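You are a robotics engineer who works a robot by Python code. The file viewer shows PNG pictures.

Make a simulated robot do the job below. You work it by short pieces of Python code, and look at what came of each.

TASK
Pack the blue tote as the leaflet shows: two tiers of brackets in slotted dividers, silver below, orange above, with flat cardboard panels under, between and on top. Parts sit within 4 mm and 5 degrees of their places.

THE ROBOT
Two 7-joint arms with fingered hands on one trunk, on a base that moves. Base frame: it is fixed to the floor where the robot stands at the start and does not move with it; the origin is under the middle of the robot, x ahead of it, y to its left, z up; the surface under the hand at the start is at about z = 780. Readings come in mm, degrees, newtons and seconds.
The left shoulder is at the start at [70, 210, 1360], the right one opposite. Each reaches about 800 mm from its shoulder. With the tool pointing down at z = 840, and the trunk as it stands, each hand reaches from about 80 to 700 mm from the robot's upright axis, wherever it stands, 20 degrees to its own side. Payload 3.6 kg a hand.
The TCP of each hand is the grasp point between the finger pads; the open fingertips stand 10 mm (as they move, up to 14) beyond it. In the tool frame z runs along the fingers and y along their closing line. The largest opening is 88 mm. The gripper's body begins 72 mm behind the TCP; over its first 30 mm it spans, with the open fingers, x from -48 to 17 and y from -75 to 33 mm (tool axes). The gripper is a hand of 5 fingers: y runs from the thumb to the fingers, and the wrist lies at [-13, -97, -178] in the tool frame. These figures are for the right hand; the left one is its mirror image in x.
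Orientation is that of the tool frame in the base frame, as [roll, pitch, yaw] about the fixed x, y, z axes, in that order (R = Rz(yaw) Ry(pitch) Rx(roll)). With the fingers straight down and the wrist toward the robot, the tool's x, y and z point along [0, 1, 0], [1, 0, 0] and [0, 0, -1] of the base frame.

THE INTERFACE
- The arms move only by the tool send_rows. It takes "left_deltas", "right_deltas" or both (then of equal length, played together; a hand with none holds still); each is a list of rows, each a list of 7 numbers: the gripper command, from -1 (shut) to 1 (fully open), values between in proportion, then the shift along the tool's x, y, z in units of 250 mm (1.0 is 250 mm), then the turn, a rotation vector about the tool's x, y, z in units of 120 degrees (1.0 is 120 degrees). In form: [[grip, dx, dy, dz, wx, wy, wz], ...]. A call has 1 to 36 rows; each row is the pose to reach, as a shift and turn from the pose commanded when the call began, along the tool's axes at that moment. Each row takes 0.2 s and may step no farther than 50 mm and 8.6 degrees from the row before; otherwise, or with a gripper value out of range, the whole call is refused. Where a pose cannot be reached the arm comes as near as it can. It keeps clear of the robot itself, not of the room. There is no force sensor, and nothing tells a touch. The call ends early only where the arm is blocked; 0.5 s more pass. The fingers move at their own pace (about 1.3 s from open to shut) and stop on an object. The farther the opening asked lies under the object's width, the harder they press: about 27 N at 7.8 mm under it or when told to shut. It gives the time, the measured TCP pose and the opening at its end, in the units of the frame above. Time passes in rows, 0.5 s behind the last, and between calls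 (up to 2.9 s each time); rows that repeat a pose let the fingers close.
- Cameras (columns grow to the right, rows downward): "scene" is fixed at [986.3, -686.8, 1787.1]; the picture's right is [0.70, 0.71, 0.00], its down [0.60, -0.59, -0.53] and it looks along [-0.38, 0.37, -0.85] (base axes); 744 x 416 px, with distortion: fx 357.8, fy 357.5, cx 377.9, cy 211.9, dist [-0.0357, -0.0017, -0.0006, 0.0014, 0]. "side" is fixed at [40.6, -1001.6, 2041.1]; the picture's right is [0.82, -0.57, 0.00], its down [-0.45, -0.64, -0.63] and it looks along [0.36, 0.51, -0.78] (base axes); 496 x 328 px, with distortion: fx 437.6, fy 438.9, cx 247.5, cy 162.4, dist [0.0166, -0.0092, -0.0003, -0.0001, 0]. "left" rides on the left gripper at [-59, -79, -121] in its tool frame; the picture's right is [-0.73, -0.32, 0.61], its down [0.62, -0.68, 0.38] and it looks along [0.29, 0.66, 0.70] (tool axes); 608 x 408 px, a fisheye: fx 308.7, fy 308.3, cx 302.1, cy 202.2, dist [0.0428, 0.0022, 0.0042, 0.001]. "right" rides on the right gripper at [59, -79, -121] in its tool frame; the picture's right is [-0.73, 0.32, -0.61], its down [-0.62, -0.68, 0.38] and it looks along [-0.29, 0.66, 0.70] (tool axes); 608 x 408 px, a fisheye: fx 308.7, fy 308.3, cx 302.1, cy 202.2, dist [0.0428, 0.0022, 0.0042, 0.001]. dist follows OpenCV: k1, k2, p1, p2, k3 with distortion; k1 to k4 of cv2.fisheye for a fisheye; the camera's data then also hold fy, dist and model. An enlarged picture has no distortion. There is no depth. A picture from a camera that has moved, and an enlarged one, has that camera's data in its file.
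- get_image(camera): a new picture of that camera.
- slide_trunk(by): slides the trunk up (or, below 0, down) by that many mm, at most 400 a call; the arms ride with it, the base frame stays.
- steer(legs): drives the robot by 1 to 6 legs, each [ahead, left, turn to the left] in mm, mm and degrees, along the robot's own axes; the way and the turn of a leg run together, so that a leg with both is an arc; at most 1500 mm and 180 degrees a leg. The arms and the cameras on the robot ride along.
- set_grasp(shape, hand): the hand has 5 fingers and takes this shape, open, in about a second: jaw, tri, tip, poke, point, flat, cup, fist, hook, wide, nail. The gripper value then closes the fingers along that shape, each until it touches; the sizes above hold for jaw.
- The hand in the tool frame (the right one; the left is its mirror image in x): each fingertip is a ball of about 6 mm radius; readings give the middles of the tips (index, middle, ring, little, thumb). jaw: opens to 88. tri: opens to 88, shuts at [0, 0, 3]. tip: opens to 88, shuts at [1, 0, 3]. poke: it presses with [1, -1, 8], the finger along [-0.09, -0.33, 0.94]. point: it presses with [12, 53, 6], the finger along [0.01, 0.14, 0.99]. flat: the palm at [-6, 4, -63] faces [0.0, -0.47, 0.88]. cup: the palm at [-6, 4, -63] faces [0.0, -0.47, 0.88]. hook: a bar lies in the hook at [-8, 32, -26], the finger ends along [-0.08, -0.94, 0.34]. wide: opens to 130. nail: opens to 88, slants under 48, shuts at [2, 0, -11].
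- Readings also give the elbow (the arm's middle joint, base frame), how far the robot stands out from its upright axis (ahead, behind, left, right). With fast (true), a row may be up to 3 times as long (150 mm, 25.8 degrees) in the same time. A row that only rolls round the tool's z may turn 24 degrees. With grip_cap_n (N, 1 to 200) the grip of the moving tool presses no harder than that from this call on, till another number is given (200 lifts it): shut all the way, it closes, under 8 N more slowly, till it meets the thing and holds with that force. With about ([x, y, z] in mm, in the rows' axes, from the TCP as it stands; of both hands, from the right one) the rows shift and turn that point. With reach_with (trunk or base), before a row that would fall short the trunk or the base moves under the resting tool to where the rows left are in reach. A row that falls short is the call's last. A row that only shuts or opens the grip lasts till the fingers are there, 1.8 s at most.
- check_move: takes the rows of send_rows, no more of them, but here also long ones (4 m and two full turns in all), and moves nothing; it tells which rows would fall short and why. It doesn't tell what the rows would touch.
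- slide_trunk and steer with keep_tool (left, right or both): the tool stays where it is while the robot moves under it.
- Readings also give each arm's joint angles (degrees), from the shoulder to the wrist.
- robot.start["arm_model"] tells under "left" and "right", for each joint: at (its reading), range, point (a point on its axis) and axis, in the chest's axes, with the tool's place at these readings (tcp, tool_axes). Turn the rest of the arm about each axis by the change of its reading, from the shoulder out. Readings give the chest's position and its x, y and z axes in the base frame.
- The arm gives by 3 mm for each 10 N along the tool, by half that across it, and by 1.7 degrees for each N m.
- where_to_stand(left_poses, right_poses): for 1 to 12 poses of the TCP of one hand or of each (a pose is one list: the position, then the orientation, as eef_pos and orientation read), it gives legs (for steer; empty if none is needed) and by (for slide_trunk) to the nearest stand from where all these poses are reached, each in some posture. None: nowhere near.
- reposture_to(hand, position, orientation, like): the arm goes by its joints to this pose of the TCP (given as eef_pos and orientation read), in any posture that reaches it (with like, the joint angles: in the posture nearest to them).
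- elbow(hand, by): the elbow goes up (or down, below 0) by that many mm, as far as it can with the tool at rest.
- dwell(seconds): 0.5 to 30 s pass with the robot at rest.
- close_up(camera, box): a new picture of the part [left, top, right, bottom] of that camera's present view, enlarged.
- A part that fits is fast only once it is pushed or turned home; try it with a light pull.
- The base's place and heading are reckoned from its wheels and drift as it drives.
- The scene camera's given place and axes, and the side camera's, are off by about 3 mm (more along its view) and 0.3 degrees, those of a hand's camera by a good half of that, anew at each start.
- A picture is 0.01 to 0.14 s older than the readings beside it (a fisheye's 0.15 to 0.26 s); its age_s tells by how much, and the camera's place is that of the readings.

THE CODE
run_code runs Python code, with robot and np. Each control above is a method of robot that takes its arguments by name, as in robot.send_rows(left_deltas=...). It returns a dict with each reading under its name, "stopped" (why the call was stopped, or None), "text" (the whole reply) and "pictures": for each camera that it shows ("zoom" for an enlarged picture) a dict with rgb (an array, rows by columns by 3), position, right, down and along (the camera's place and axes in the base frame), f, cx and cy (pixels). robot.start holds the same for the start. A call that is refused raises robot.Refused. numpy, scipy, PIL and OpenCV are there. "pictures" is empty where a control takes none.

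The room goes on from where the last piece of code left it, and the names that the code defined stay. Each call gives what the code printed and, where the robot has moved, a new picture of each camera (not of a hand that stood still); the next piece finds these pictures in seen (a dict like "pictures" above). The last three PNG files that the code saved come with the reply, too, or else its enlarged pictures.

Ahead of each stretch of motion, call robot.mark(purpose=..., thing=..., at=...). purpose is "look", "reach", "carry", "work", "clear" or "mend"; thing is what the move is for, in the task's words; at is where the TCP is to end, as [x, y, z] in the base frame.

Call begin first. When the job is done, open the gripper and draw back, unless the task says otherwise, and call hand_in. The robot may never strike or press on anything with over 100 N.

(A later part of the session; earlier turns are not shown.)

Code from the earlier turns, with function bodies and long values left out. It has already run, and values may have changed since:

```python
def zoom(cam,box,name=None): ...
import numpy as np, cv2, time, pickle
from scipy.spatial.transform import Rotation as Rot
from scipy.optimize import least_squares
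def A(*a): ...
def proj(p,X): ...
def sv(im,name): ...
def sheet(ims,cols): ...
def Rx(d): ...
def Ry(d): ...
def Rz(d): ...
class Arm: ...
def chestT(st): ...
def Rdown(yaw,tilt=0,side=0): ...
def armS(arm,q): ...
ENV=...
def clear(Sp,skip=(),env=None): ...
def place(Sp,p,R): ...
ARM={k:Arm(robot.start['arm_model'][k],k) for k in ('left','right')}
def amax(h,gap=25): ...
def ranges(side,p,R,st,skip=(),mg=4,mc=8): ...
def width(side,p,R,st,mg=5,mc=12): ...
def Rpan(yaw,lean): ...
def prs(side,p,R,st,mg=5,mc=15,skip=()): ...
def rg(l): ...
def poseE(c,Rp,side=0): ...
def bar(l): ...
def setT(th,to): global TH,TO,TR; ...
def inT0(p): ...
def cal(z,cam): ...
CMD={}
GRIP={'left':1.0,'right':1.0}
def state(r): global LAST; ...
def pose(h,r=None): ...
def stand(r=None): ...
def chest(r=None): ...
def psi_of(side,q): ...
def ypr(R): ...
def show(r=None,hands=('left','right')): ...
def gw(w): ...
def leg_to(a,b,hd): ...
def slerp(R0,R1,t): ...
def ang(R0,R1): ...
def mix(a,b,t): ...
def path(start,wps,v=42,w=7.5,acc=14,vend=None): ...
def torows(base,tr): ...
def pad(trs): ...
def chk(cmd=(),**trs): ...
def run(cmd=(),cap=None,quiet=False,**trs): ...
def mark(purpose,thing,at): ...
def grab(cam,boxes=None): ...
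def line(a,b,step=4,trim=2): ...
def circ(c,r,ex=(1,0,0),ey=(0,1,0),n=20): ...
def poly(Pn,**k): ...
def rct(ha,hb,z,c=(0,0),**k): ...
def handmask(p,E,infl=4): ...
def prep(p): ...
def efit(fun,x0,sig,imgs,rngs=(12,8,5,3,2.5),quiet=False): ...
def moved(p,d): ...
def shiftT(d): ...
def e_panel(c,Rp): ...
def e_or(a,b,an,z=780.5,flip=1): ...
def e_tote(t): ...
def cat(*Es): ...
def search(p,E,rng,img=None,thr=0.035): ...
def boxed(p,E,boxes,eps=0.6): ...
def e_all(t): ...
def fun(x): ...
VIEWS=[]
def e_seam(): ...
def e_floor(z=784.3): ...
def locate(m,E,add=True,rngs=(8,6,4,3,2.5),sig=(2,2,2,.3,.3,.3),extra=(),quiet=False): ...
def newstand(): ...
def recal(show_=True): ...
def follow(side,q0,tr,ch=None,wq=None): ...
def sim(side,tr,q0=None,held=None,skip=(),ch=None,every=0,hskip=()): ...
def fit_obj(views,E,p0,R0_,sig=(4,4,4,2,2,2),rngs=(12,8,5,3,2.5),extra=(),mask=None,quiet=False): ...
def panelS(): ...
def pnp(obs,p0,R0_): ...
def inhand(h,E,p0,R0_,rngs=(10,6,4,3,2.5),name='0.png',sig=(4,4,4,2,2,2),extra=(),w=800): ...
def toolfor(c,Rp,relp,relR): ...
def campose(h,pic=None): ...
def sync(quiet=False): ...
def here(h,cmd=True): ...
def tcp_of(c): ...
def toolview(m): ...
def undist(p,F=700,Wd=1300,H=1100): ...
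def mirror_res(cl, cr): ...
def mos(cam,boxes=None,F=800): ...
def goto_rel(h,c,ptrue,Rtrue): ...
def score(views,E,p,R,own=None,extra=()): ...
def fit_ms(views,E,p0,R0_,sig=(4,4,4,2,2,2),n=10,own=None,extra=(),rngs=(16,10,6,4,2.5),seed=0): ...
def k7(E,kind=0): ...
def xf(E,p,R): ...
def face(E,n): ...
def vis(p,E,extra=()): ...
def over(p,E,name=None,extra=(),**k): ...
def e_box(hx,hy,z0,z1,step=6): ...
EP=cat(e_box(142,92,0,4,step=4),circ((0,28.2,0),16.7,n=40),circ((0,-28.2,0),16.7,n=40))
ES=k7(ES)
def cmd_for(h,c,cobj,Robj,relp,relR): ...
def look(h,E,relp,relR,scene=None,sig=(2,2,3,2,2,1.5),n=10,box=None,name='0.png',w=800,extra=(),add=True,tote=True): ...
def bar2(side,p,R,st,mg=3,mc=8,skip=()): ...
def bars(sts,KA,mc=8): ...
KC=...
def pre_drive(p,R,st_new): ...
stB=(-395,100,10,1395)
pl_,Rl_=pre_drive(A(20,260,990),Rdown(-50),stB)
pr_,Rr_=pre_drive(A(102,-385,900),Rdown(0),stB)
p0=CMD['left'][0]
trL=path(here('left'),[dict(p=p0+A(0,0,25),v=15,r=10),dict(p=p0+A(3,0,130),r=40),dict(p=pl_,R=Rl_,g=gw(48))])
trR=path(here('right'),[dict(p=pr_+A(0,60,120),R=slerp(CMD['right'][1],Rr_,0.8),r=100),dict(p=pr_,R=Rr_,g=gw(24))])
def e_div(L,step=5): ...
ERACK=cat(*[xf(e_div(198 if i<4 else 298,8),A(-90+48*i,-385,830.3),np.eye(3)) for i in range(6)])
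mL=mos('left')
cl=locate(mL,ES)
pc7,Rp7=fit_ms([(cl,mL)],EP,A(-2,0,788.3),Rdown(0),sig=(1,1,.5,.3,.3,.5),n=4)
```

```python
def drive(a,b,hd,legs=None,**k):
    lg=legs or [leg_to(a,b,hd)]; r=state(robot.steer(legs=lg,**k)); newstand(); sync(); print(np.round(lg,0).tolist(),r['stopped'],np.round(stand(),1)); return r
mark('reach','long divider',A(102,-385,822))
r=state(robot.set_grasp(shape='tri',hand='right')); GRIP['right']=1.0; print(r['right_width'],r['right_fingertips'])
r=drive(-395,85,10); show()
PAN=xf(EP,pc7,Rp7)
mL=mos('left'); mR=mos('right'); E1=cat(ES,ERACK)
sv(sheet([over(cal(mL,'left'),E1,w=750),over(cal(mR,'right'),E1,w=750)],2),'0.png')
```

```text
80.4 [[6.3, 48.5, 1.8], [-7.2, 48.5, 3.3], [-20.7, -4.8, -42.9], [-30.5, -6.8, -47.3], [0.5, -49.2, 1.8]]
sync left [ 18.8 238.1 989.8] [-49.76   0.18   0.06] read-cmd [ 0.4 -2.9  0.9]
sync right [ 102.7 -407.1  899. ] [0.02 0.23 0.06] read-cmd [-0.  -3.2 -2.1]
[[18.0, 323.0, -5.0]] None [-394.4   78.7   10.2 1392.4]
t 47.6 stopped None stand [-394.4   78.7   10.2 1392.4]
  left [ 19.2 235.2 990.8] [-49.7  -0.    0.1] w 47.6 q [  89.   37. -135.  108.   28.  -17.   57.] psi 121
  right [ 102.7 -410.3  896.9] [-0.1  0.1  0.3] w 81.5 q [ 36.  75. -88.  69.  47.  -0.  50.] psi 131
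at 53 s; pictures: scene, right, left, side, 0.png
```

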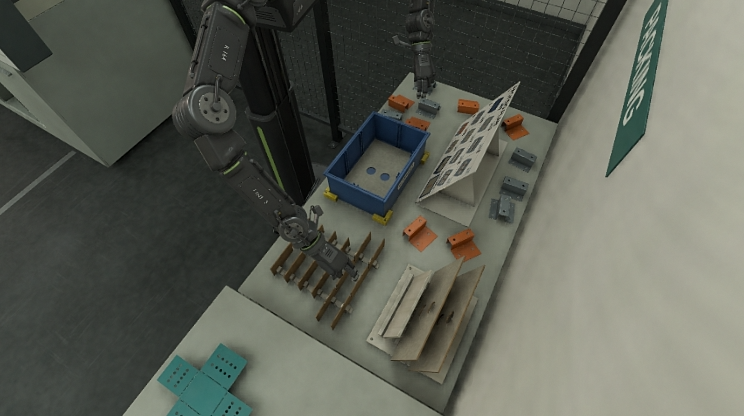

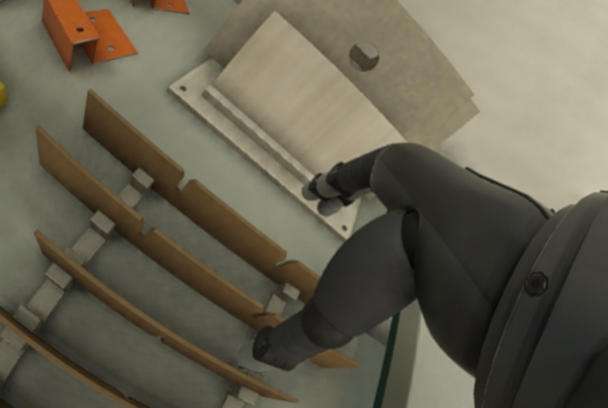

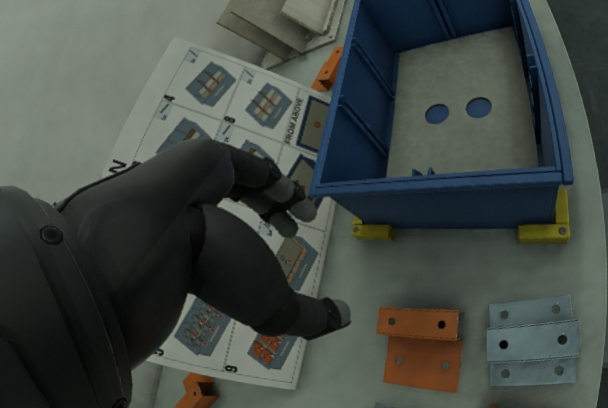

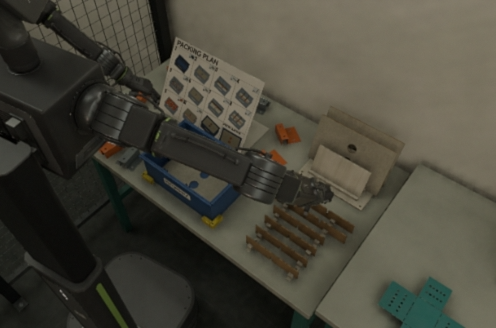

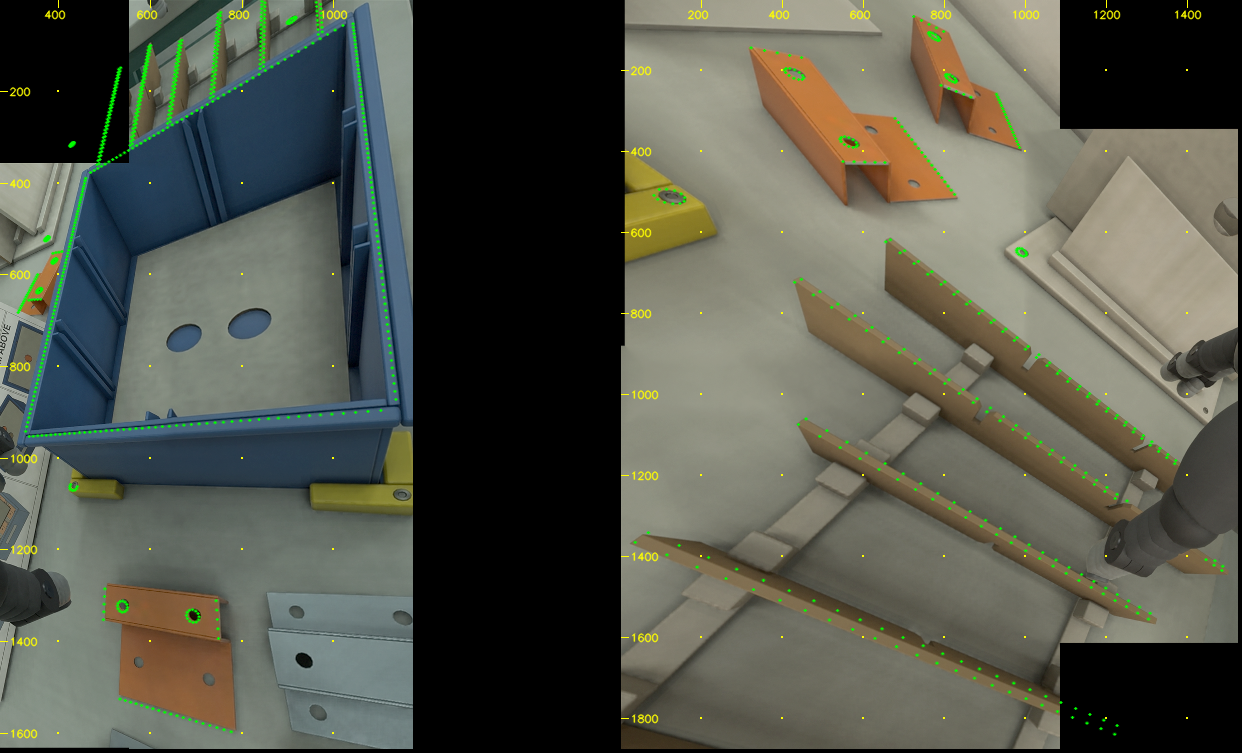

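```python
ES=cat(ES,circ((-113.05,163,801),4.3,n=12)); E1=cat(ES,ERACK)
cl=locate(mL,cat(ES,PAN)); cr=locate(mR,E1); print(mL['dev'],mR['dev']); recal(); sync()
def e_divider(L,step=4):
    """x across (tool y side), y along, z up; top at z=0"""
    o=[line((s*1.5,-L/2,0),(s*1.5,L/2,0),step=step) for s in (-1,1)]
    for s in (-1,1):
        o.append(face(line((s*1.5,-L/2,-48),(s*1.5,L/2,-48),step=step*1.5),(s,0,0)))
        for e in (-1,1):
            o.append(face(line((s*1.5,e*L/2,-48),(s*1.5,e*L/2,0),step=step*0.6),(s,0,0)))
    for e in (-1,1): o.append(line((-1.5,e*L/2,0),(1.5,e*L/2,0),step=1,trim=0.5))
    return cat(*o)
ELONG,ESHORT=e_divider(298),e_divider(198)
def dpose(R): return Rot.from_matrix(R).as_euler('zyx',degrees=True).round(2)
for i in (3,4,5):
    p,R=fit_ms([(cr,mR)],ESHORT if i<4 else ELONG,A(-90+48*i,-385,830.3),np.eye(3),sig=(1,1,.3,.1,1,.3),n=3,rngs=(5,3,2.5)); print(i,p,dpose(R))
print(tcp_of(cr)[0]-CMD['right'][0])
```

```text
fit [-1.15  1.33  0.95 -0.02  0.04  0.07] sd [0.13 0.12 0.07 0.02 0.02 0.02] n [622] inl 0.82 med 0.27
fit [-1.9   0.48  1.76  0.23 -0.04  0.  ] sd [0.35 0.19 0.15 0.03 0.07 0.02] n [298] inl 0.71 med 0.58
(array([ 0.59, -1.2 , -1.25]), array([ 0.11,  0.1 , -0.02])) (array([ 1.36, -0.7 , -1.92]), array([0.02, 0.18, 0.16]))
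L [ 1.78  0.9  -0.43 -0.28 -0.04 -0.16] R [-1.64  0.15 -0.06  0.24  0.14  0.13] dz 0.28 stand [  16.44  427.48 -137.55] sd [0.6 0.6 1. ] [0.6 0.6 1. ] 1.1
    right 1 [-1.21  0.06  0.53  0.01  0.04  0.09]
    left 1 [-1.26  0.55 -0.38 -0.07  0.18  0.02]
    left 2 [ 0.19 -0.17 -0.26  0.02 -0.02 -0.05]
    right 2 [ 1.41 -1.27 -1.15 -0.2   0.04  0.  ]
sync left [ 20.3 238.8 989.6] [-49.78   0.18   0.06] read-cmd [ 0.4 -2.9  0.9]
sync right [ 103.9 -406.4  898.7] [-0.    0.23  0.06] read-cmd [-0.  -3.2 -2.1]
scores [147, 75, 64]
fit [ 0.   -0.01 -0.03  0.01  0.    0.  ] sd [0.04 0.17 0.24 0.13 0.06 0.02] n [164] inl 0.93 med 0.17
3 [  54.   -386.14  829.9 ] [-0.01 -0.45  0.03]
scores [147, 146, 143]
fit [-0.04  0.17  0.16 -0.   -0.   -0.01] sd [0.09 0.35 0.21 0.13 0.07 0.05] n [178] inl 0.88 med 0.26
4 [ 101.02 -383.49  832.53] [-0.06 -0.67 -0.03]
scores [149, 149, 137]
fit [-0.07 -0.05  0.11 -0.01 -0.03 -0.  ] sd [0.32 0.36 0.47 0.12 0.12 0.08] n [164] inl 0.95 med 0.21
5 [ 149.99 -385.98  830.5 ] [-0.1  -0.3  -0.03]
[-0.14  0.27 -2.07]
at 56 s; pictures: scene, side
```

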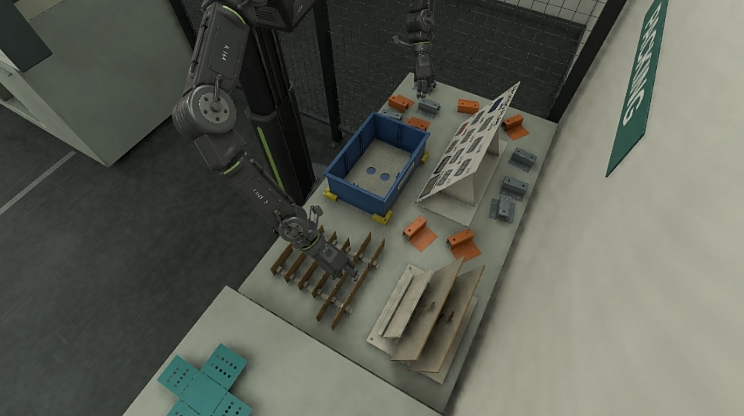

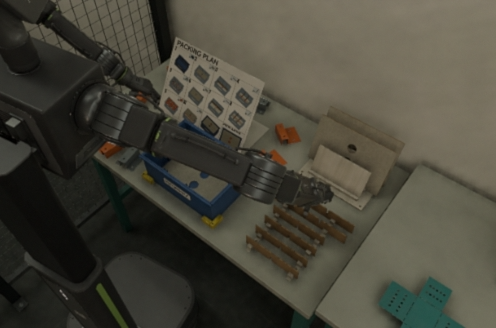

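```python
pg=A(102,-385.3,822); Rg=Rdown(0)
trR=path(here('right'),[dict(p=pg+A(0,0,32),R=Rg,g=gw(22),v=14,r=12),dict(p=pg,v=12)]); trR+=[(pg,Rg,-1)]
sim('right',trR[:-1],skip=('div5',))
r=run(right=trR,cap=18); print(r['right_fingertips'])
mR=mos('right'); cr=cal(mR,'right'); pt,Rt=tcp_of(cr)
pd,Rd=fit_ms([(cr,mR)],ELONG,A(102,-385.3,830.3),np.eye(3),sig=(1,1,1,.3,1,.3),n=5,rngs=(10,6,4,2.5)); print(pd,dpose(Rd),mR['dev'])
relp,relR=Rt.T@(pd-pt),Rt.T@Rd; print(relp)
over(cr,cat(xf(ELONG,pd,Rd),ERACK),'0.png');
```

```text
right 7 rows arm (111.9, 'div3')@6 self (222.8, 'chest')@6 hand (10.7, 'div6')@6 held - short 0.0 psi [128, 126, 125, 124, 124, 126, 127] end [ 26.  61. -80.  53.  44.   3.  50.]
t 60.7 stopped None stand [-393.    79.7   10.2 1392.9]
  right [ 103.6 -386.3  822.4] [-0.1  0.2  0.2] w 0.0 q [ 26.  61. -81.  52.  44.   4.  50.] psi 128
   err [ 1.6 -1.   0.4] [ 0.2  -0.2  -0.14]
[[8.9, 3.0, 3.8], [-7.0, 4.3, 2.7], [-20.8, -5.2, -47.9], [-30.1, -6.9, -53.1], [0.3, -7.8, 2.8]]
scores [110, 110, 88, 73, 68]
fit [ 0.02  0.04 -0.03  0.   -0.02 -0.  ] sd [0.34 0.58 0.61 0.16 0.14 0.08] n [133] inl 0.82 med 0.22
[  94.27 -393.08  836.55] [ 0.65 -5.29  1.14] (array([ 2.03, -0.51, -1.58]), array([ 0.19, -0.15,  0.03]))
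[ -7.78  -7.73 -14.55]
at 61 s; pictures: scene, right, side, 0.png
```

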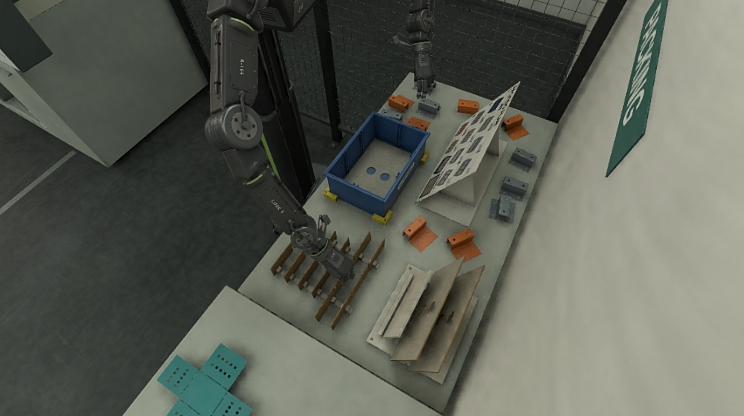

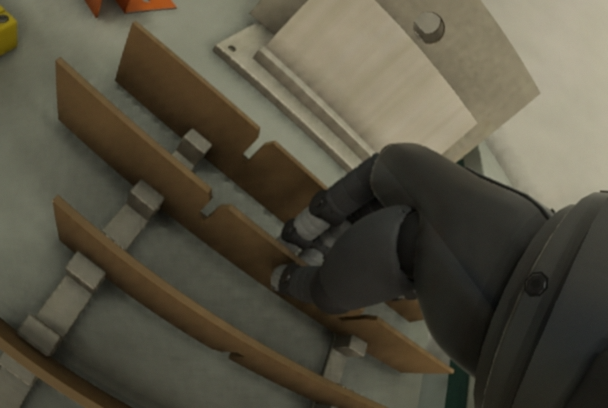

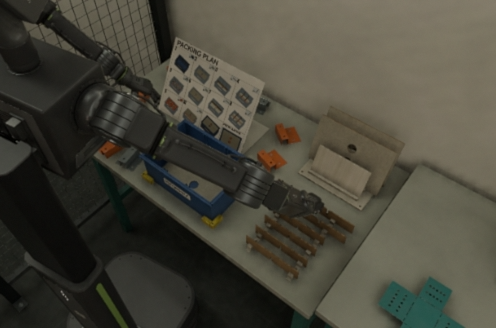

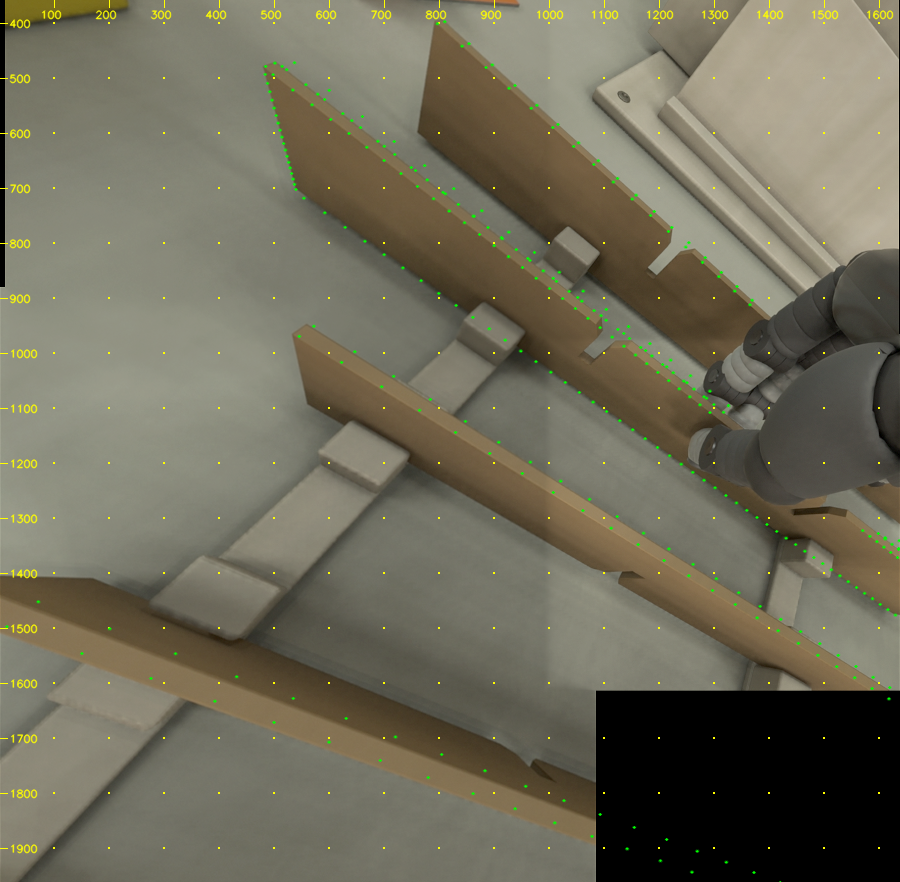

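```python
def efit(fun,x0,sig,imgs,rngs=(12,8,5,3,2.5),quiet=False,xi=None,pw=0.7):
    x0=np.array(x0,float); x=x0.copy() if xi is None else np.array(xi,float); sig=np.array(sig,float)
    for rng in rngs:
        M=[]
        for (p,E),im in zip(fun(x),imgs):
            ok,tg,n=search(p,E,rng,im); M.append((ok,tg[ok],n[ok]))
        fs=max(0.7,rng/4)
        def raw(x): return np.concatenate([((proj(p,E[ok,:3])-tg)*n).sum(1) for (p,E),(ok,tg,n) in zip(fun(x),M)])
        def res(x):
            r=raw(x); return np.r_[np.sign(r)*fs*np.sqrt(np.log1p((r/fs)**2)),pw*(x-x0)/sig]
        s=least_squares(res,x,x_scale=sig,max_nfev=25); x=s.x
    r=raw(x); sd=np.sqrt(np.diag(np.linalg.inv(s.jac.T@s.jac+1e-9*np.eye(len(x)))))
    if not quiet: print('fit',x.round(2),'sd',sd.round(2),'n',[int(m[0].sum()) for m in M],('inl %.2f med %.2f'%((abs(r)<1).mean(),np.median(abs(r)))) if len(r) else '')
    return x
def fit_ms(views,E,p0,R0_,sig=(4,4,4,2,2,2),n=10,extra=(),rngs=(16,10,6,4,2.5),seed=0,own=None,pw=1.5):
    g=np.random.default_rng(seed); res=[]; sig=np.array(sig,float); pr=lambda x:(p0+R0_@x[:3],R0_@Rot.from_rotvec(np.radians(x[3:])).as_matrix()); ims=[m for c,m in views]
    def one(xi,rngs,quiet):
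        ms=[vis(c,xf(E,*pr(xi)),extra) for c,m in views]
        return efit(lambda x:[(c,xf(E[k],*pr(x))) for (c,m),k in zip(views,ms)],np.zeros(6),sig,ims,rngs,quiet,xi,pw)
    for k in range(n):
        late=k>=max(1,n*0.6); b=max(res,key=lambda t:t[0])[1] if late else np.zeros(6)
        x=one(b+g.normal(size=6)*sig*(0 if k==0 else 0.5 if late else 1),rngs,True); res.append((score(views,E,*pr(x),None,extra)-0.5*pw**2*((x/sig)**2).sum(),x))
    res.sort(key=lambda t:-t[0]); print('scores',[int(t[0]) for t in res][:6],end=' ')
    return pr(one(res[0][1],(3,2.5),False))
def e_divider(L,step=4):
    sl=(-50,50) if L>250 else (0,); o=[]; sg=-1 if L>250 else 1; z0=0 if L>250 else -48
    cuts=[-L/2]+[v for s in sl for v in (s-5.3,s+5.3)]+[L/2]
    for s in (-1,1):
        n=(s,0,0); x=s*1.5
        for z in (0,-48):
            for a,b in (zip(cuts[::2],cuts[1::2]) if z==z0 else [(-L/2,L/2)]):
                E=line((x,a,z),(x,b,z),step=step); o.append(E if z==0 else face(E,n))
        for e in (-1,1):
            o.append(face(line((x,e*L/2,-48),(x,e*L/2,0),step=step*0.6),n))
            for c in sl:
                o.append(face(line((x,c+e*2.2,z0+sg*6),(x,c+e*2.2,z0+sg*24),step=1.5,trim=1),n)); o.append(face(line((x,c+e*2.2,z0+sg*5.5),(x,c+e*5.3,z0),step=1.2,trim=1),n))
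        for c in sl: o.append(face(line((x,c-2.2,z0+sg*24),(x,c+2.2,z0+sg*24),step=0.8,trim=0.7),n))
    for e in (-1,1): o.append(line((-1.5,e*L/2,0),(1.5,e*L/2,0),step=1,trim=0.5))
    return cat(*o)
ELONG,ESHORT=e_divider(298),e_divider(198)
def rack(): return cat(*[xf(ESHORT if i<4 else ELONG,A(-90+48*i,-385.2,830.3),np.eye(3)) for i in range(6) if 'div%d'%(i+1) in ENV])
def rackbox(): return [ENV[k] for k in ENV if k.startswith('div')]
cr=locate(mR,cat(ES,rack()),extra=rackbox(),add=False,rngs=(16,12,8,5,3,2.5)); pt,Rt=tcp_of(cr); print(pt-CMD['right'][0])
pd,Rd=fit_ms([(cr,mR)],ELONG,A(102,-385.3,830.3),np.eye(3),sig=(1,1,1,.3,1,.3),n=5,rngs=(10,6,4,2.5)); print(pd,dpose(Rd))
relp,relR=Rt.T@(pd-pt),Rt.T@Rd; print(relp)
over(cr,rack(),'0.png',extra=rackbox())
del ENV['div5']
def divS(L): g=np.array([[0,y,z] for y in np.linspace(-L/2+2,L/2-2,25) for z in (-2,-24,-46)]); return np.c_[g,np.full(len(g),2)]
heldD=place(divS(298),relp,relR); pa_=A(0,0,901+48+12)-A(0,0,8)
trR=path(here('right'),[dict(p=pg+A(0,0,30),v=14,r=15),dict(p=pg+A(-10,30,150),r=90),dict(p=A(0,-40,968),r=40),dict(p=pa_)])
sim('right',trR,held=heldD); chk(right=trR);
```

```text
fit [-0.79 -0.59  0.6   0.14 -0.05 -0.03] sd [0.06 0.04 0.03 0.01 0.02 0.01] n [624] inl 0.75 med 0.43
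[ 0.8   1.07 -0.65]
scores [106, 105, 105, 99, 77] fit [-0.48  0.12  0.76  0.21 -0.83  0.13] sd [0.15 0.05 0.22 0.08 0.09 0.04] n [144] inl 0.74 med 0.35
[ 101.52 -385.18  831.06] [ 0.13 -0.83  0.21]
[-0.94 -1.27 -9.71]
right 16 rows arm (123.3, 'div3')@0 self (133.9, 'chest')@13 hand (23.6, 'div6')@0 held (13.3, 'ribR')@15 short 0.0 psi [126, 120, 118, 116, 105, 87, 65, 50] end [  8.  39. -55. 122.  -7. -80.  73.]
check(16 rows): every row is in reach
at 61 s; pictures: scene, side, 0.png
```

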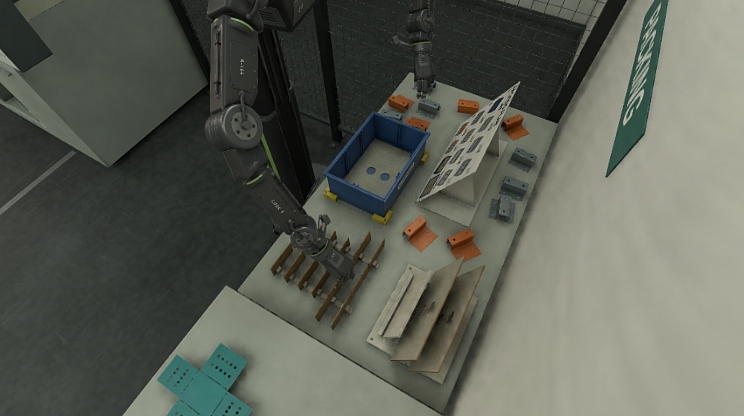

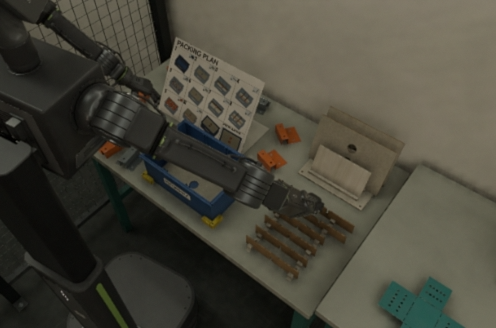

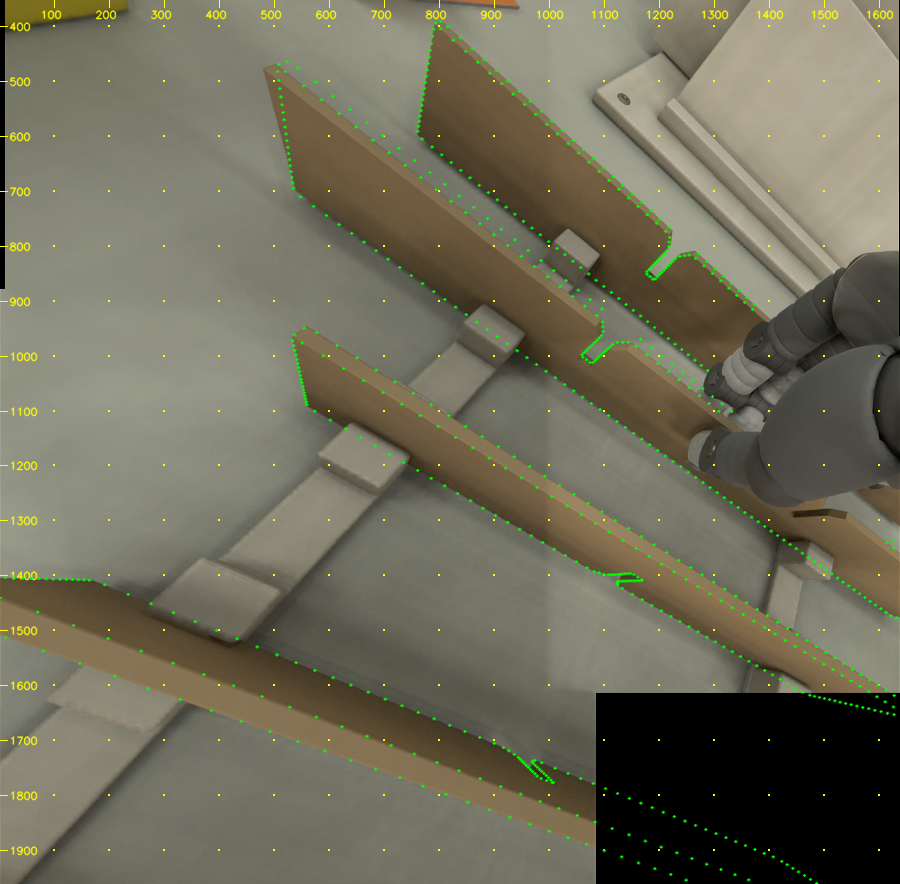

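```python
mark('carry','long divider, into the end grooves',A(0,0,827))
r=run(right=trR); print(r['right_fingertips'])
mR=mos('right'); mL=mos('left'); zs=cal(zoom('scene',[315,100,439,215]),'scene')
cr=locate(mR,cat(ES,PAN)); cl=locate(mL,cat(ES,PAN),add=False); pt,Rt=tcp_of(cr); print(pt-CMD['right'][0],mR['dev'])
pd,Rd=fit_ms([(cr,mR),(cl,mL),(zs,zs)],ELONG,pt+Rt@A(-1,-3,-9),Rt@relR@Ry(-4),sig=(2,2,2,1,5,1.5),n=12); print(pd,dpose(Rd))
relp,relR=Rt.T@(pd-pt),Rt.T@Rd; print(relp,[(pd+Rd@A(0,y,z)).round(1) for y in (-149,149) for z in (0,-48)])
Eo=xf(ELONG,pd,Rd); sv(sheet([over(cr,Eo,w=640),over(cl,Eo,w=500,mg=100),over(zs,Eo,w=500)],3),'0.png')
```

```text
t 65.0 stopped None stand [-393.1   79.7   10.2 1394.3]
  right [ -0.4  -0.6 953.3] [0.1 0.3 0.1] w 0.0 q [  8.  41. -56. 123.  -7. -80.  74.] psi 50
   err [-0.4 -0.6  0.3] [ 0.1  -0.3   0.06]
[[9.2, 1.4, 3.4], [-6.3, 4.7, 3.8], [-20.9, -4.2, -54.4], [-30.8, -4.9, -58.8], [0.1, -5.8, 2.5]]
fit [-2.01 -0.66 -0.86  0.12 -0.09 -0.01] sd [0.12 0.08 0.04 0.01 0.02 0.02] n [356] inl 0.88 med 0.27
fit [-0.29  1.54 -0.1   0.02  0.01 -0.01] sd [0.12 0.08 0.06 0.01 0.02 0.01] n [599] inl 0.85 med 0.20
[-0.58  2.48 -0.43] (array([ 0.76, -0.93, -1.28]), array([ 0.06, -0.19,  0.1 ]))
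scores [268, 267, 264, 261, 257, 256] fit [ 2.65  2.13 -2.39 -1.26 -4.82 -0.29] sd [0.05 0.05 0.11 0.07 0.09 0.02] n [77, 197, 234] inl 0.54 med 0.90
[ -0.74   3.6  959.42] [-0.32 -9.62 -1.03]
[ 1.14 -0.16 -6.85] [array([  -1.6, -145.4,  961.9]), array([   6.5, -146.2,  914.6]), array([  0.1, 152.6, 956.9]), array([  8.1, 151.7, 909.6])]
at 65 s; pictures: scene, right, side, 0.png
```

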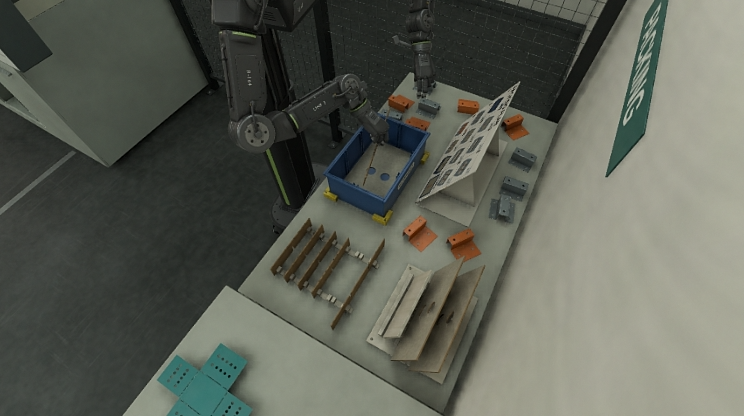

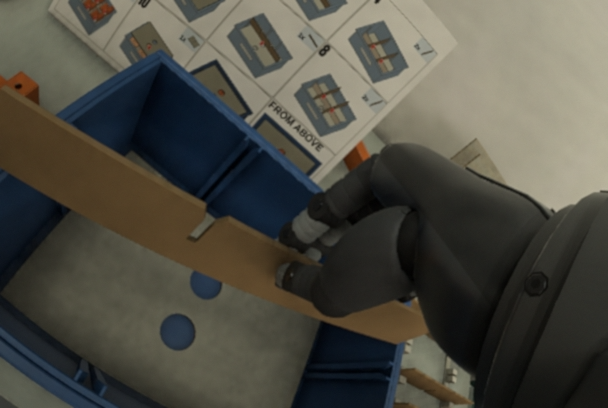

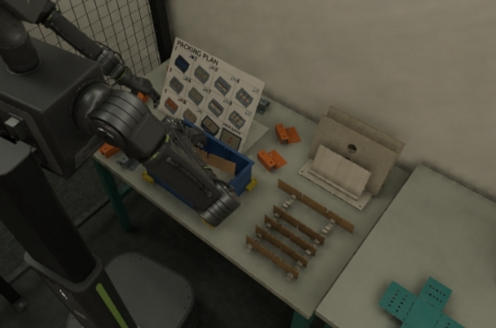

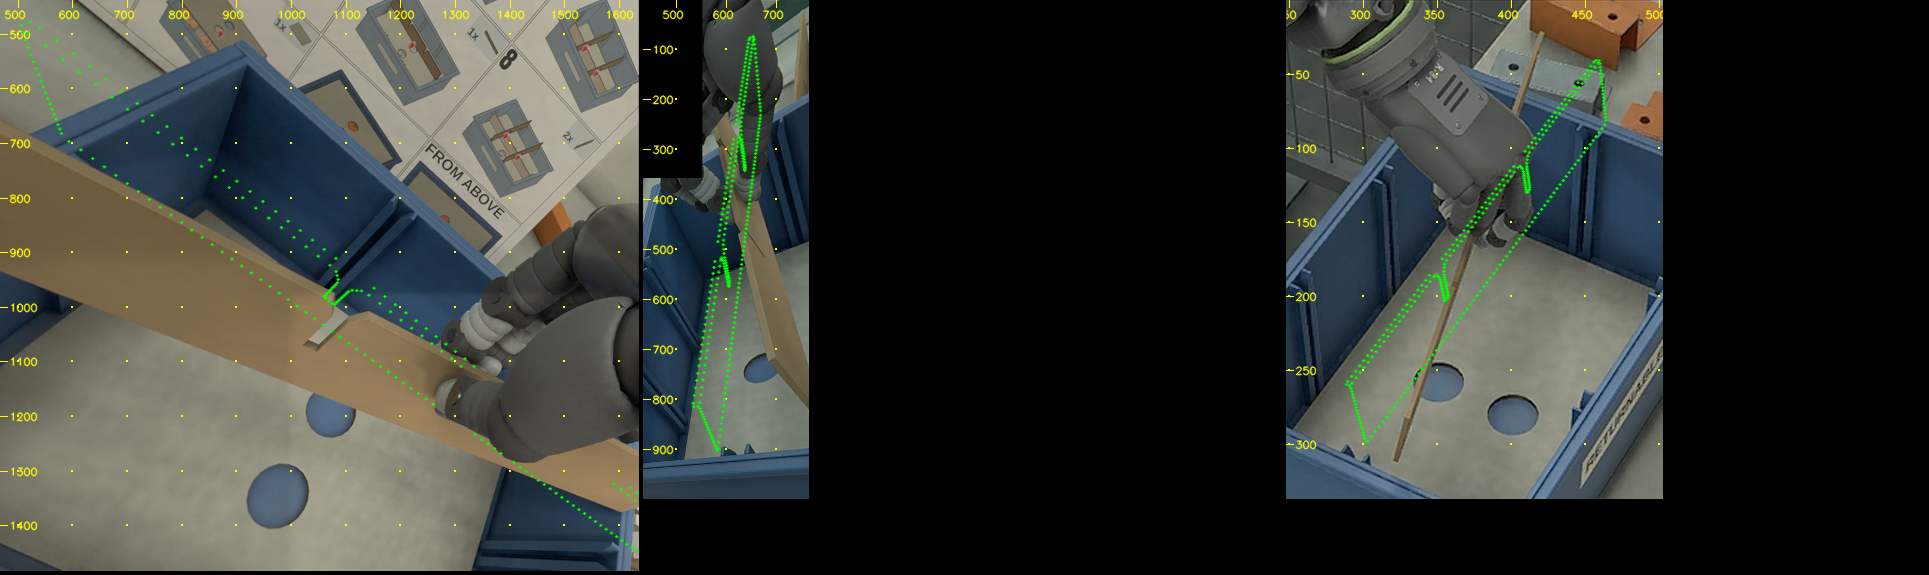

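```python
pd,Rd=pnp([(zs,(0,149,0),(421,22)),(zs,(0,-149,0),(329,282)),(zs,(0,-149,-48),(322,311)),(cr,(-1.5,50,-24),(1040,1070)),(cr,(-1.5,44.7,0),(1135,1018))],pt+A(-2,0,8),Rz(12))
pd,Rd=fit_ms([(cr,mR),(cl,mL),(zs,zs)],ELONG,pd,Rd,sig=(2,2,2,1,3,1),n=8); print(pd,dpose(Rd))
relp,relR=Rt.T@(pd-pt),Rt.T@Rd; print(relp,[(pd+Rd@A(0,y,z)).round(1) for y in (-149,149) for z in (0,-48)])
Eo=xf(ELONG,pd,Rd); sv(sheet([over(cr,Eo,w=640),over(cl,Eo,w=560,mg=100),over(zs,Eo,w=560)],3),'0.png')
```

```text
pnp [ 0.  2.  0. -1.  0.  0. -2. -0.  2.  0.]
scores [534, 529, 520, 510, 338, 334] fit [-0.8   0.94  0.11  0.83  1.41  0.29] sd [0.03 0.04 0.06 0.03 0.04 0.01] n [178, 281, 226] inl 0.80 med 0.33
[ -0.94   1.37 961.1 ] [13.89 11.46  0.66]
[-1.09 -0.37 -8.53] [array([  34.1, -143.2,  952.3]), array([  24.6, -142.6,  905.3]), array([-36. , 145.9, 969.9]), array([-45.5, 146.5, 922.8])]
at 65 s; pictures: 0.png
```

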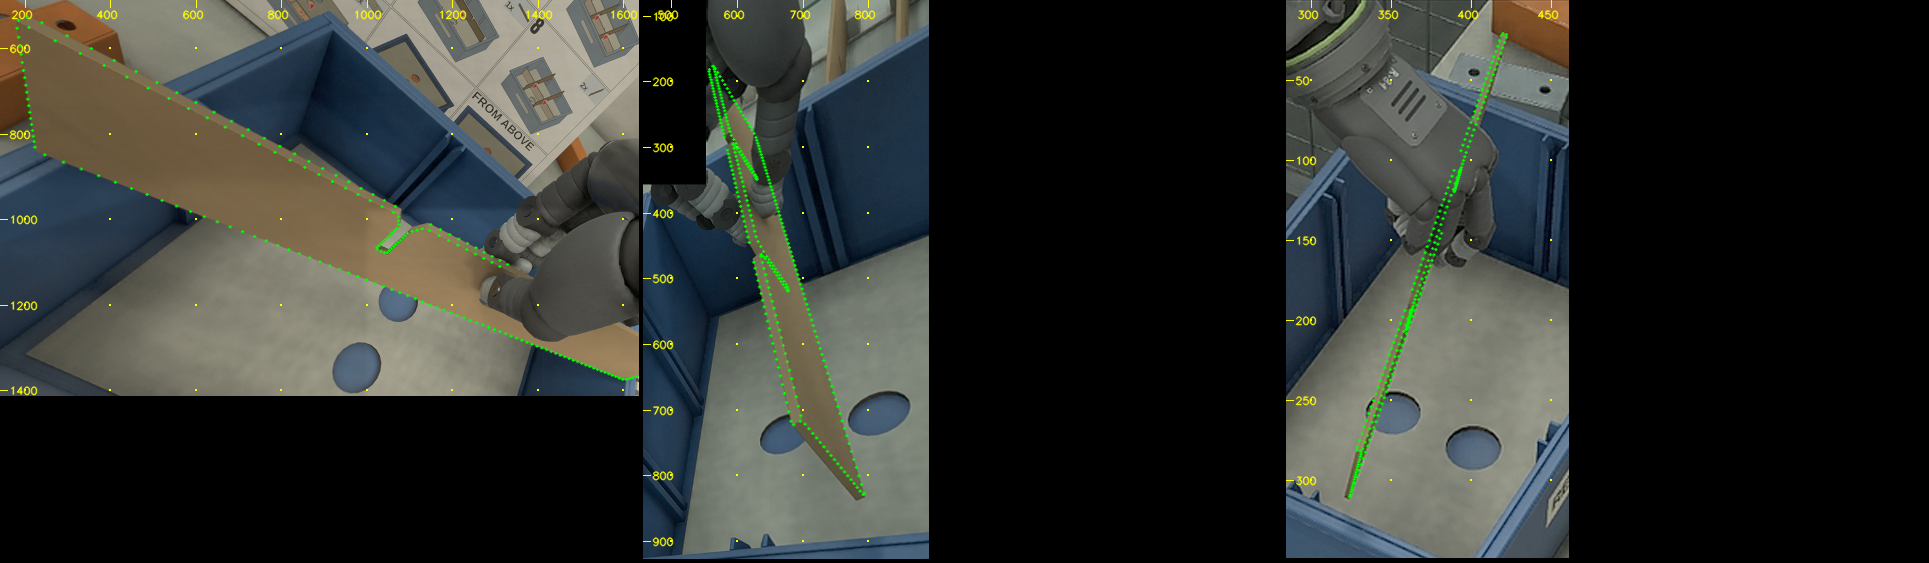

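```python
Rd1=Rx(1.3)@Ry(1.5); p1,R1=cmd_for('right',cr,A(0.6,1.0,957.5),Rd1,relp,relR); print(p1,ypr(R1))
trR=path(here('right'),[dict(p=p1,R=R1)],w=4); sim('right',trR,held=place(divS(298),relp,relR)); chk(right=trR)
r=run(right=trR); print(r['right_fingertips'])
def see_div(E,pd,Rd,sig=(2,2,2,2,3,2),n=8,use_left=True,scene=None,extra=(),box=(315,100,439,215)):
    global mR,mL,zs,cr,cl,pt,Rt,relp,relR
    sc=cat(ES,PAN) if scene is None else scene
    mR=mos('right'); zs=cal(zoom('scene',list(box)),'scene'); ob=[(pd+Rd@A(0,0,-24),A(4,E[:,1].max()+3,27),Rd)]
    cr=locate(mR,sc,extra=ob+list(extra)); pt,Rt=tcp_of(cr); vs=[(cr,mR),(zs,zs)]
    if use_left: mL=mos('left'); cl=locate(mL,sc,add=False,extra=ob+list(extra),quiet=True); vs.append((cl,mL))
    pd,Rd=fit_ms(vs,E,pd,Rd,sig=sig,n=n,extra=extra); relp,relR=Rt.T@(pd-pt),Rt.T@Rd; L=E[:,1].max()
    print('true-cmd',(pt-CMD['right'][0]).round(1),'div',pd.round(1),dpose(Rd),'rel',relp.round(1),'\n corners',[(pd+Rd@A(0,y,z)).round(1).tolist() for y in (-L,L) for z in (0,-48)])
    Eo=xf(E,pd,Rd); sv(sheet([over(c,Eo,w=600,mg=70,extra=extra) for c,m in vs],3),'0.png'); return pd,Rd
pd,Rd=see_div(ELONG,A(0.6,1,957.5),Rd1)
```

```text
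[  3.2   -0.8  949.59] [-14.04   9.69   0.26]
right 7 rows arm (146.0, 'toteN')@6 self (134.8, 'chest')@6 hand (94.8, 'toteF')@6 held (5.8, 'ribR')@6 short 0.1 psi [48, 38, 36, 29, 24, 23, 22] end [ -7.  25. -42. 118. -31. -81.  73.]
check(7 rows): every row is in reach
t 66.9 stopped None stand [-393.1   79.7   10.2 1394. ]
  right [  2.1  -2.  949.4] [-14.1   9.7   0.3] w 0.0 q [-10.  23. -39. 119. -33. -80.  70.] psi 18
   err [-1.1 -1.2 -0.2] [ 0.04 -0.02 -0.05]
[[7.6, 3.6, 4.6], [-5.5, 2.0, 3.0], [-20.9, -4.2, -54.4], [-30.8, -4.9, -58.8], [4.5, -7.7, 1.6]]
fit [-0.87  0.79 -0.23 -0.03 -0.07 -0.15] sd [0.18 0.18 0.09 0.03 0.03 0.04] n [267] inl 0.84 med 0.36
scores [206, 205, 199, 198, 197, 196] fit [-4.04 -0.02 -2.44 -2.24 -1.32 -0.88] sd [0.07 0.09 0.1  0.06 0.09 0.03] n [47, 209, 144] inl 0.53 med 0.95
true-cmd [-0.8  0.5 -0.9] div [ -3.5   1.  955.2] [-0.85  0.19 -0.95] rel [-0.1 -4.9 -7.4] 
 corners [[-5.7, -147.9, 957.6], [-5.9, -148.7, 909.6], [-1.3, 150.0, 952.7], [-1.5, 149.2, 904.7]]
at 67 s; pictures: scene, right, side, 0.png
```

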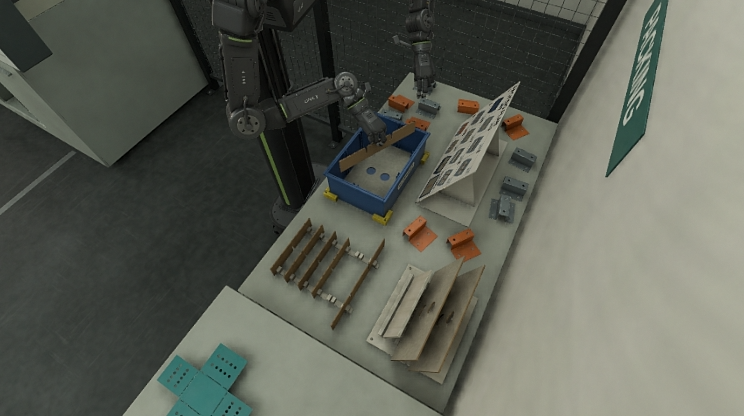

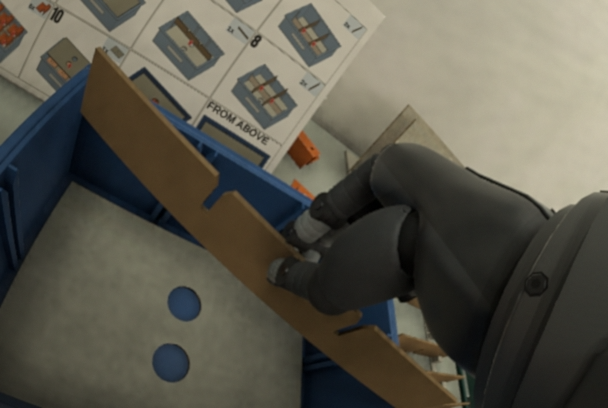

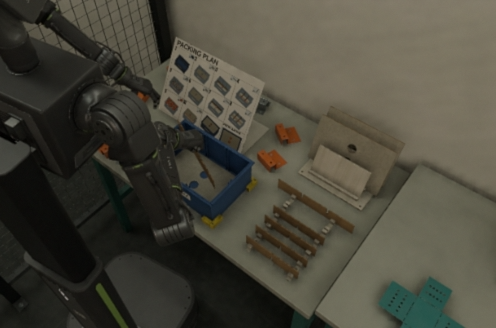

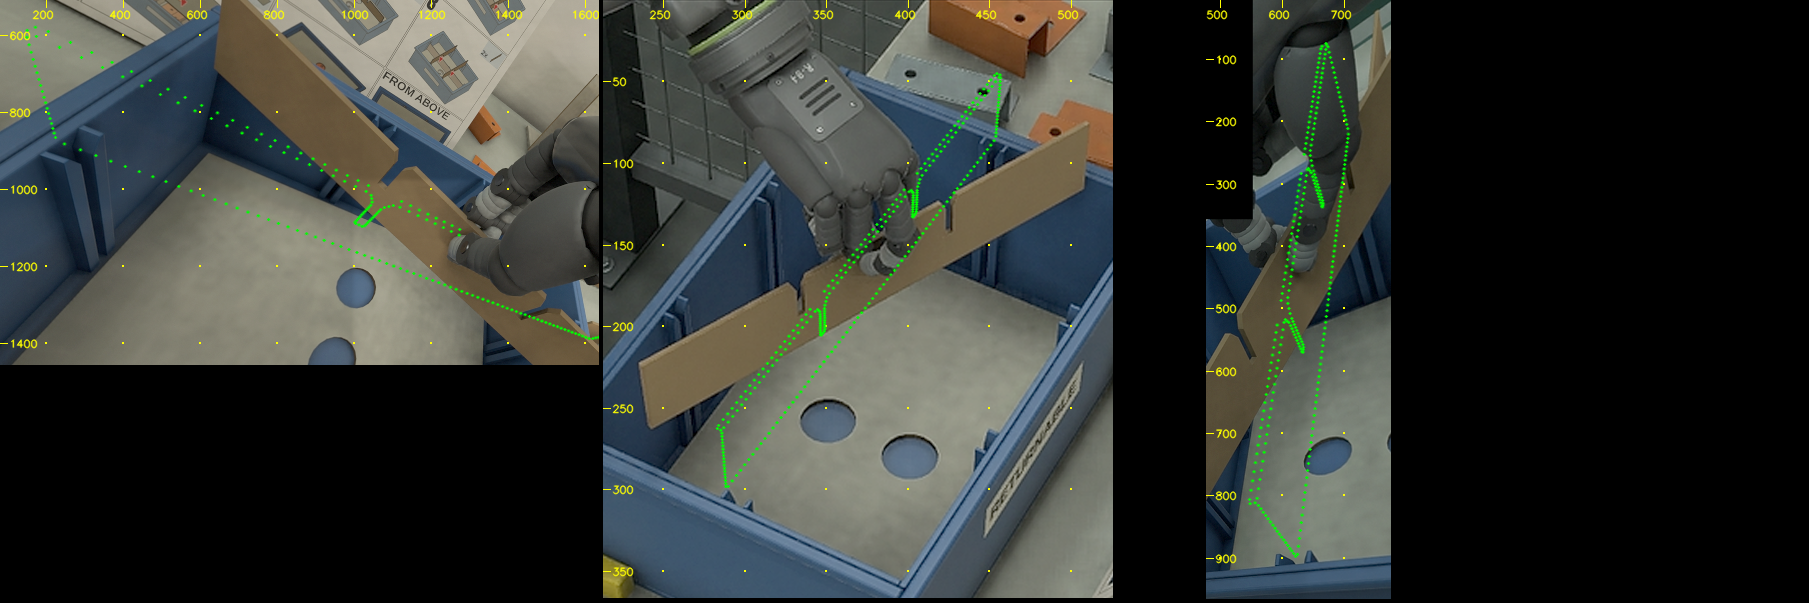

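```python
p1=A(0,0,962); R1=Rdown(0)
trR=path(here('right'),[dict(p=p1,R=R1)],w=3,acc=10); sim('right',trR)
r=run(right=trR,cap=5); print(r['right_fingertips'])
mR=mos('right'); zs=cal(zoom('scene',[315,100,439,215]),'scene'); cr=cal(mR,'right')
Eo=xf(ELONG,p1+A(0,0,8),np.eye(3)); sv(sheet([over(cr,Eo,w=700,mg=100),over(zs,Eo,w=600,mg=70)],2),'0.png')
```

```text
right 10 rows arm (147.5, 'toteN')@0 self (128.7, 'chest')@0 hand (95.2, 'toteF')@0 held - short 0.1 psi [18, 19, 21, 22, 24, 26, 28, 29, 30, 30] end [ -5.  29. -37. 123. -11. -79.  56.]
t 69.3 stopped None stand [-393.1   79.7   10.2 1392.8]
  right [ -0.6  -1.9 960.3] [ 0.2 -0.1  0. ] w 0.0 q [-13.  18. -26. 124. -15. -76.  43.] psi 15
   err [-0.6 -1.9 -1.7] [-0.    0.1   0.16]
[[7.4, 2.3, 2.9], [-6.7, 5.2, 3.3], [-20.9, -4.2, -54.4], [-30.8, -4.9, -58.8], [1.0, -7.8, 1.9]]
at 69 s; pictures: scene, right, side, 0.png
```

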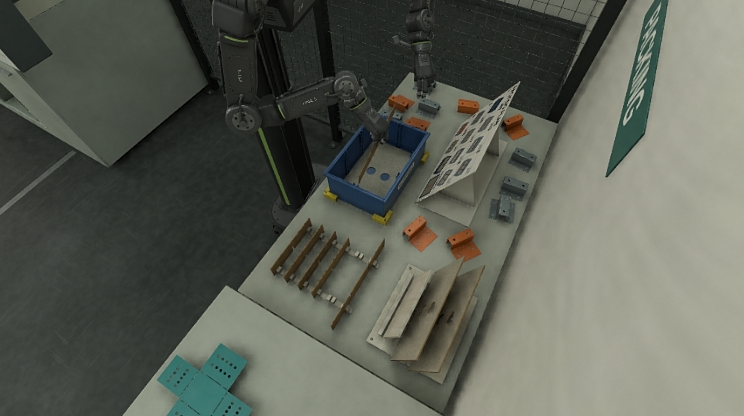

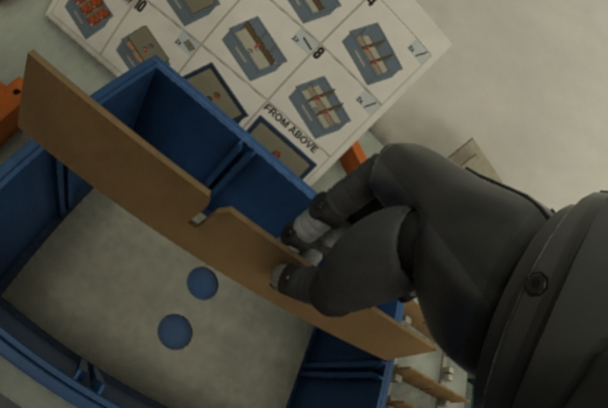

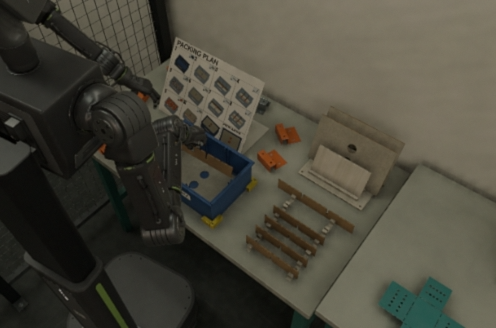

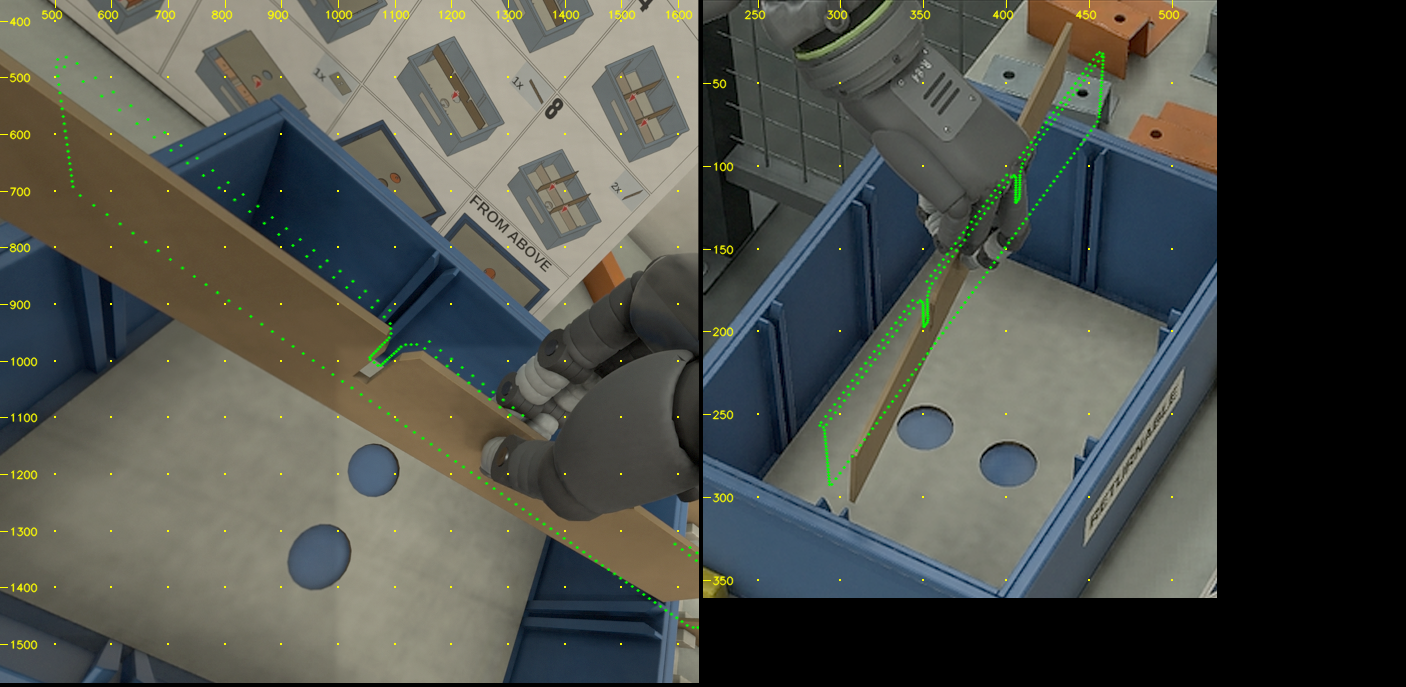

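```python
pd,Rd=pnp([(zs,(0,149,0),(438,14)),(zs,(0,-149,0),(308,274)),(zs,(0,-149,-48),(308,302)),(cr,(-1.5,50,-24),(1040,1030)),(cr,(-1.5,44.7,0),(1135,995))],p1+A(-2,0,8),Rz(7))
VIEWS.pop(); pd,Rd=see_div(ELONG,pd,Rd)
```

```text
pnp [-1.  1. -1. -1.  0.  1. -1. -0.  1. -0.]
fit [-1.92 -0.57  0.91 -0.22 -0.07  0.25] sd [0.12 0.08 0.04 0.01 0.02 0.02] n [330] inl 0.92 med 0.23
scores [567, 565, 559, 305, 305, 288] fit [-0.11  1.4  -1.83  1.38  2.72 -0.41] sd [0.03 0.04 0.06 0.03 0.04 0.02] n [192, 285, 263] inl 0.83 med 0.43
true-cmd [-0.2  1.4 -1.9] div [ -2.    1.1 968.2] [6.53 7.18 5.2 ] rel [-0.3 -1.8 -8.1] 
 corners [[14.8, -146.1, 952.7], [8.8, -141.8, 905.2], [-18.8, 148.3, 983.7], [-24.8, 152.6, 936.3]]
at 69 s; pictures: 0.png
```

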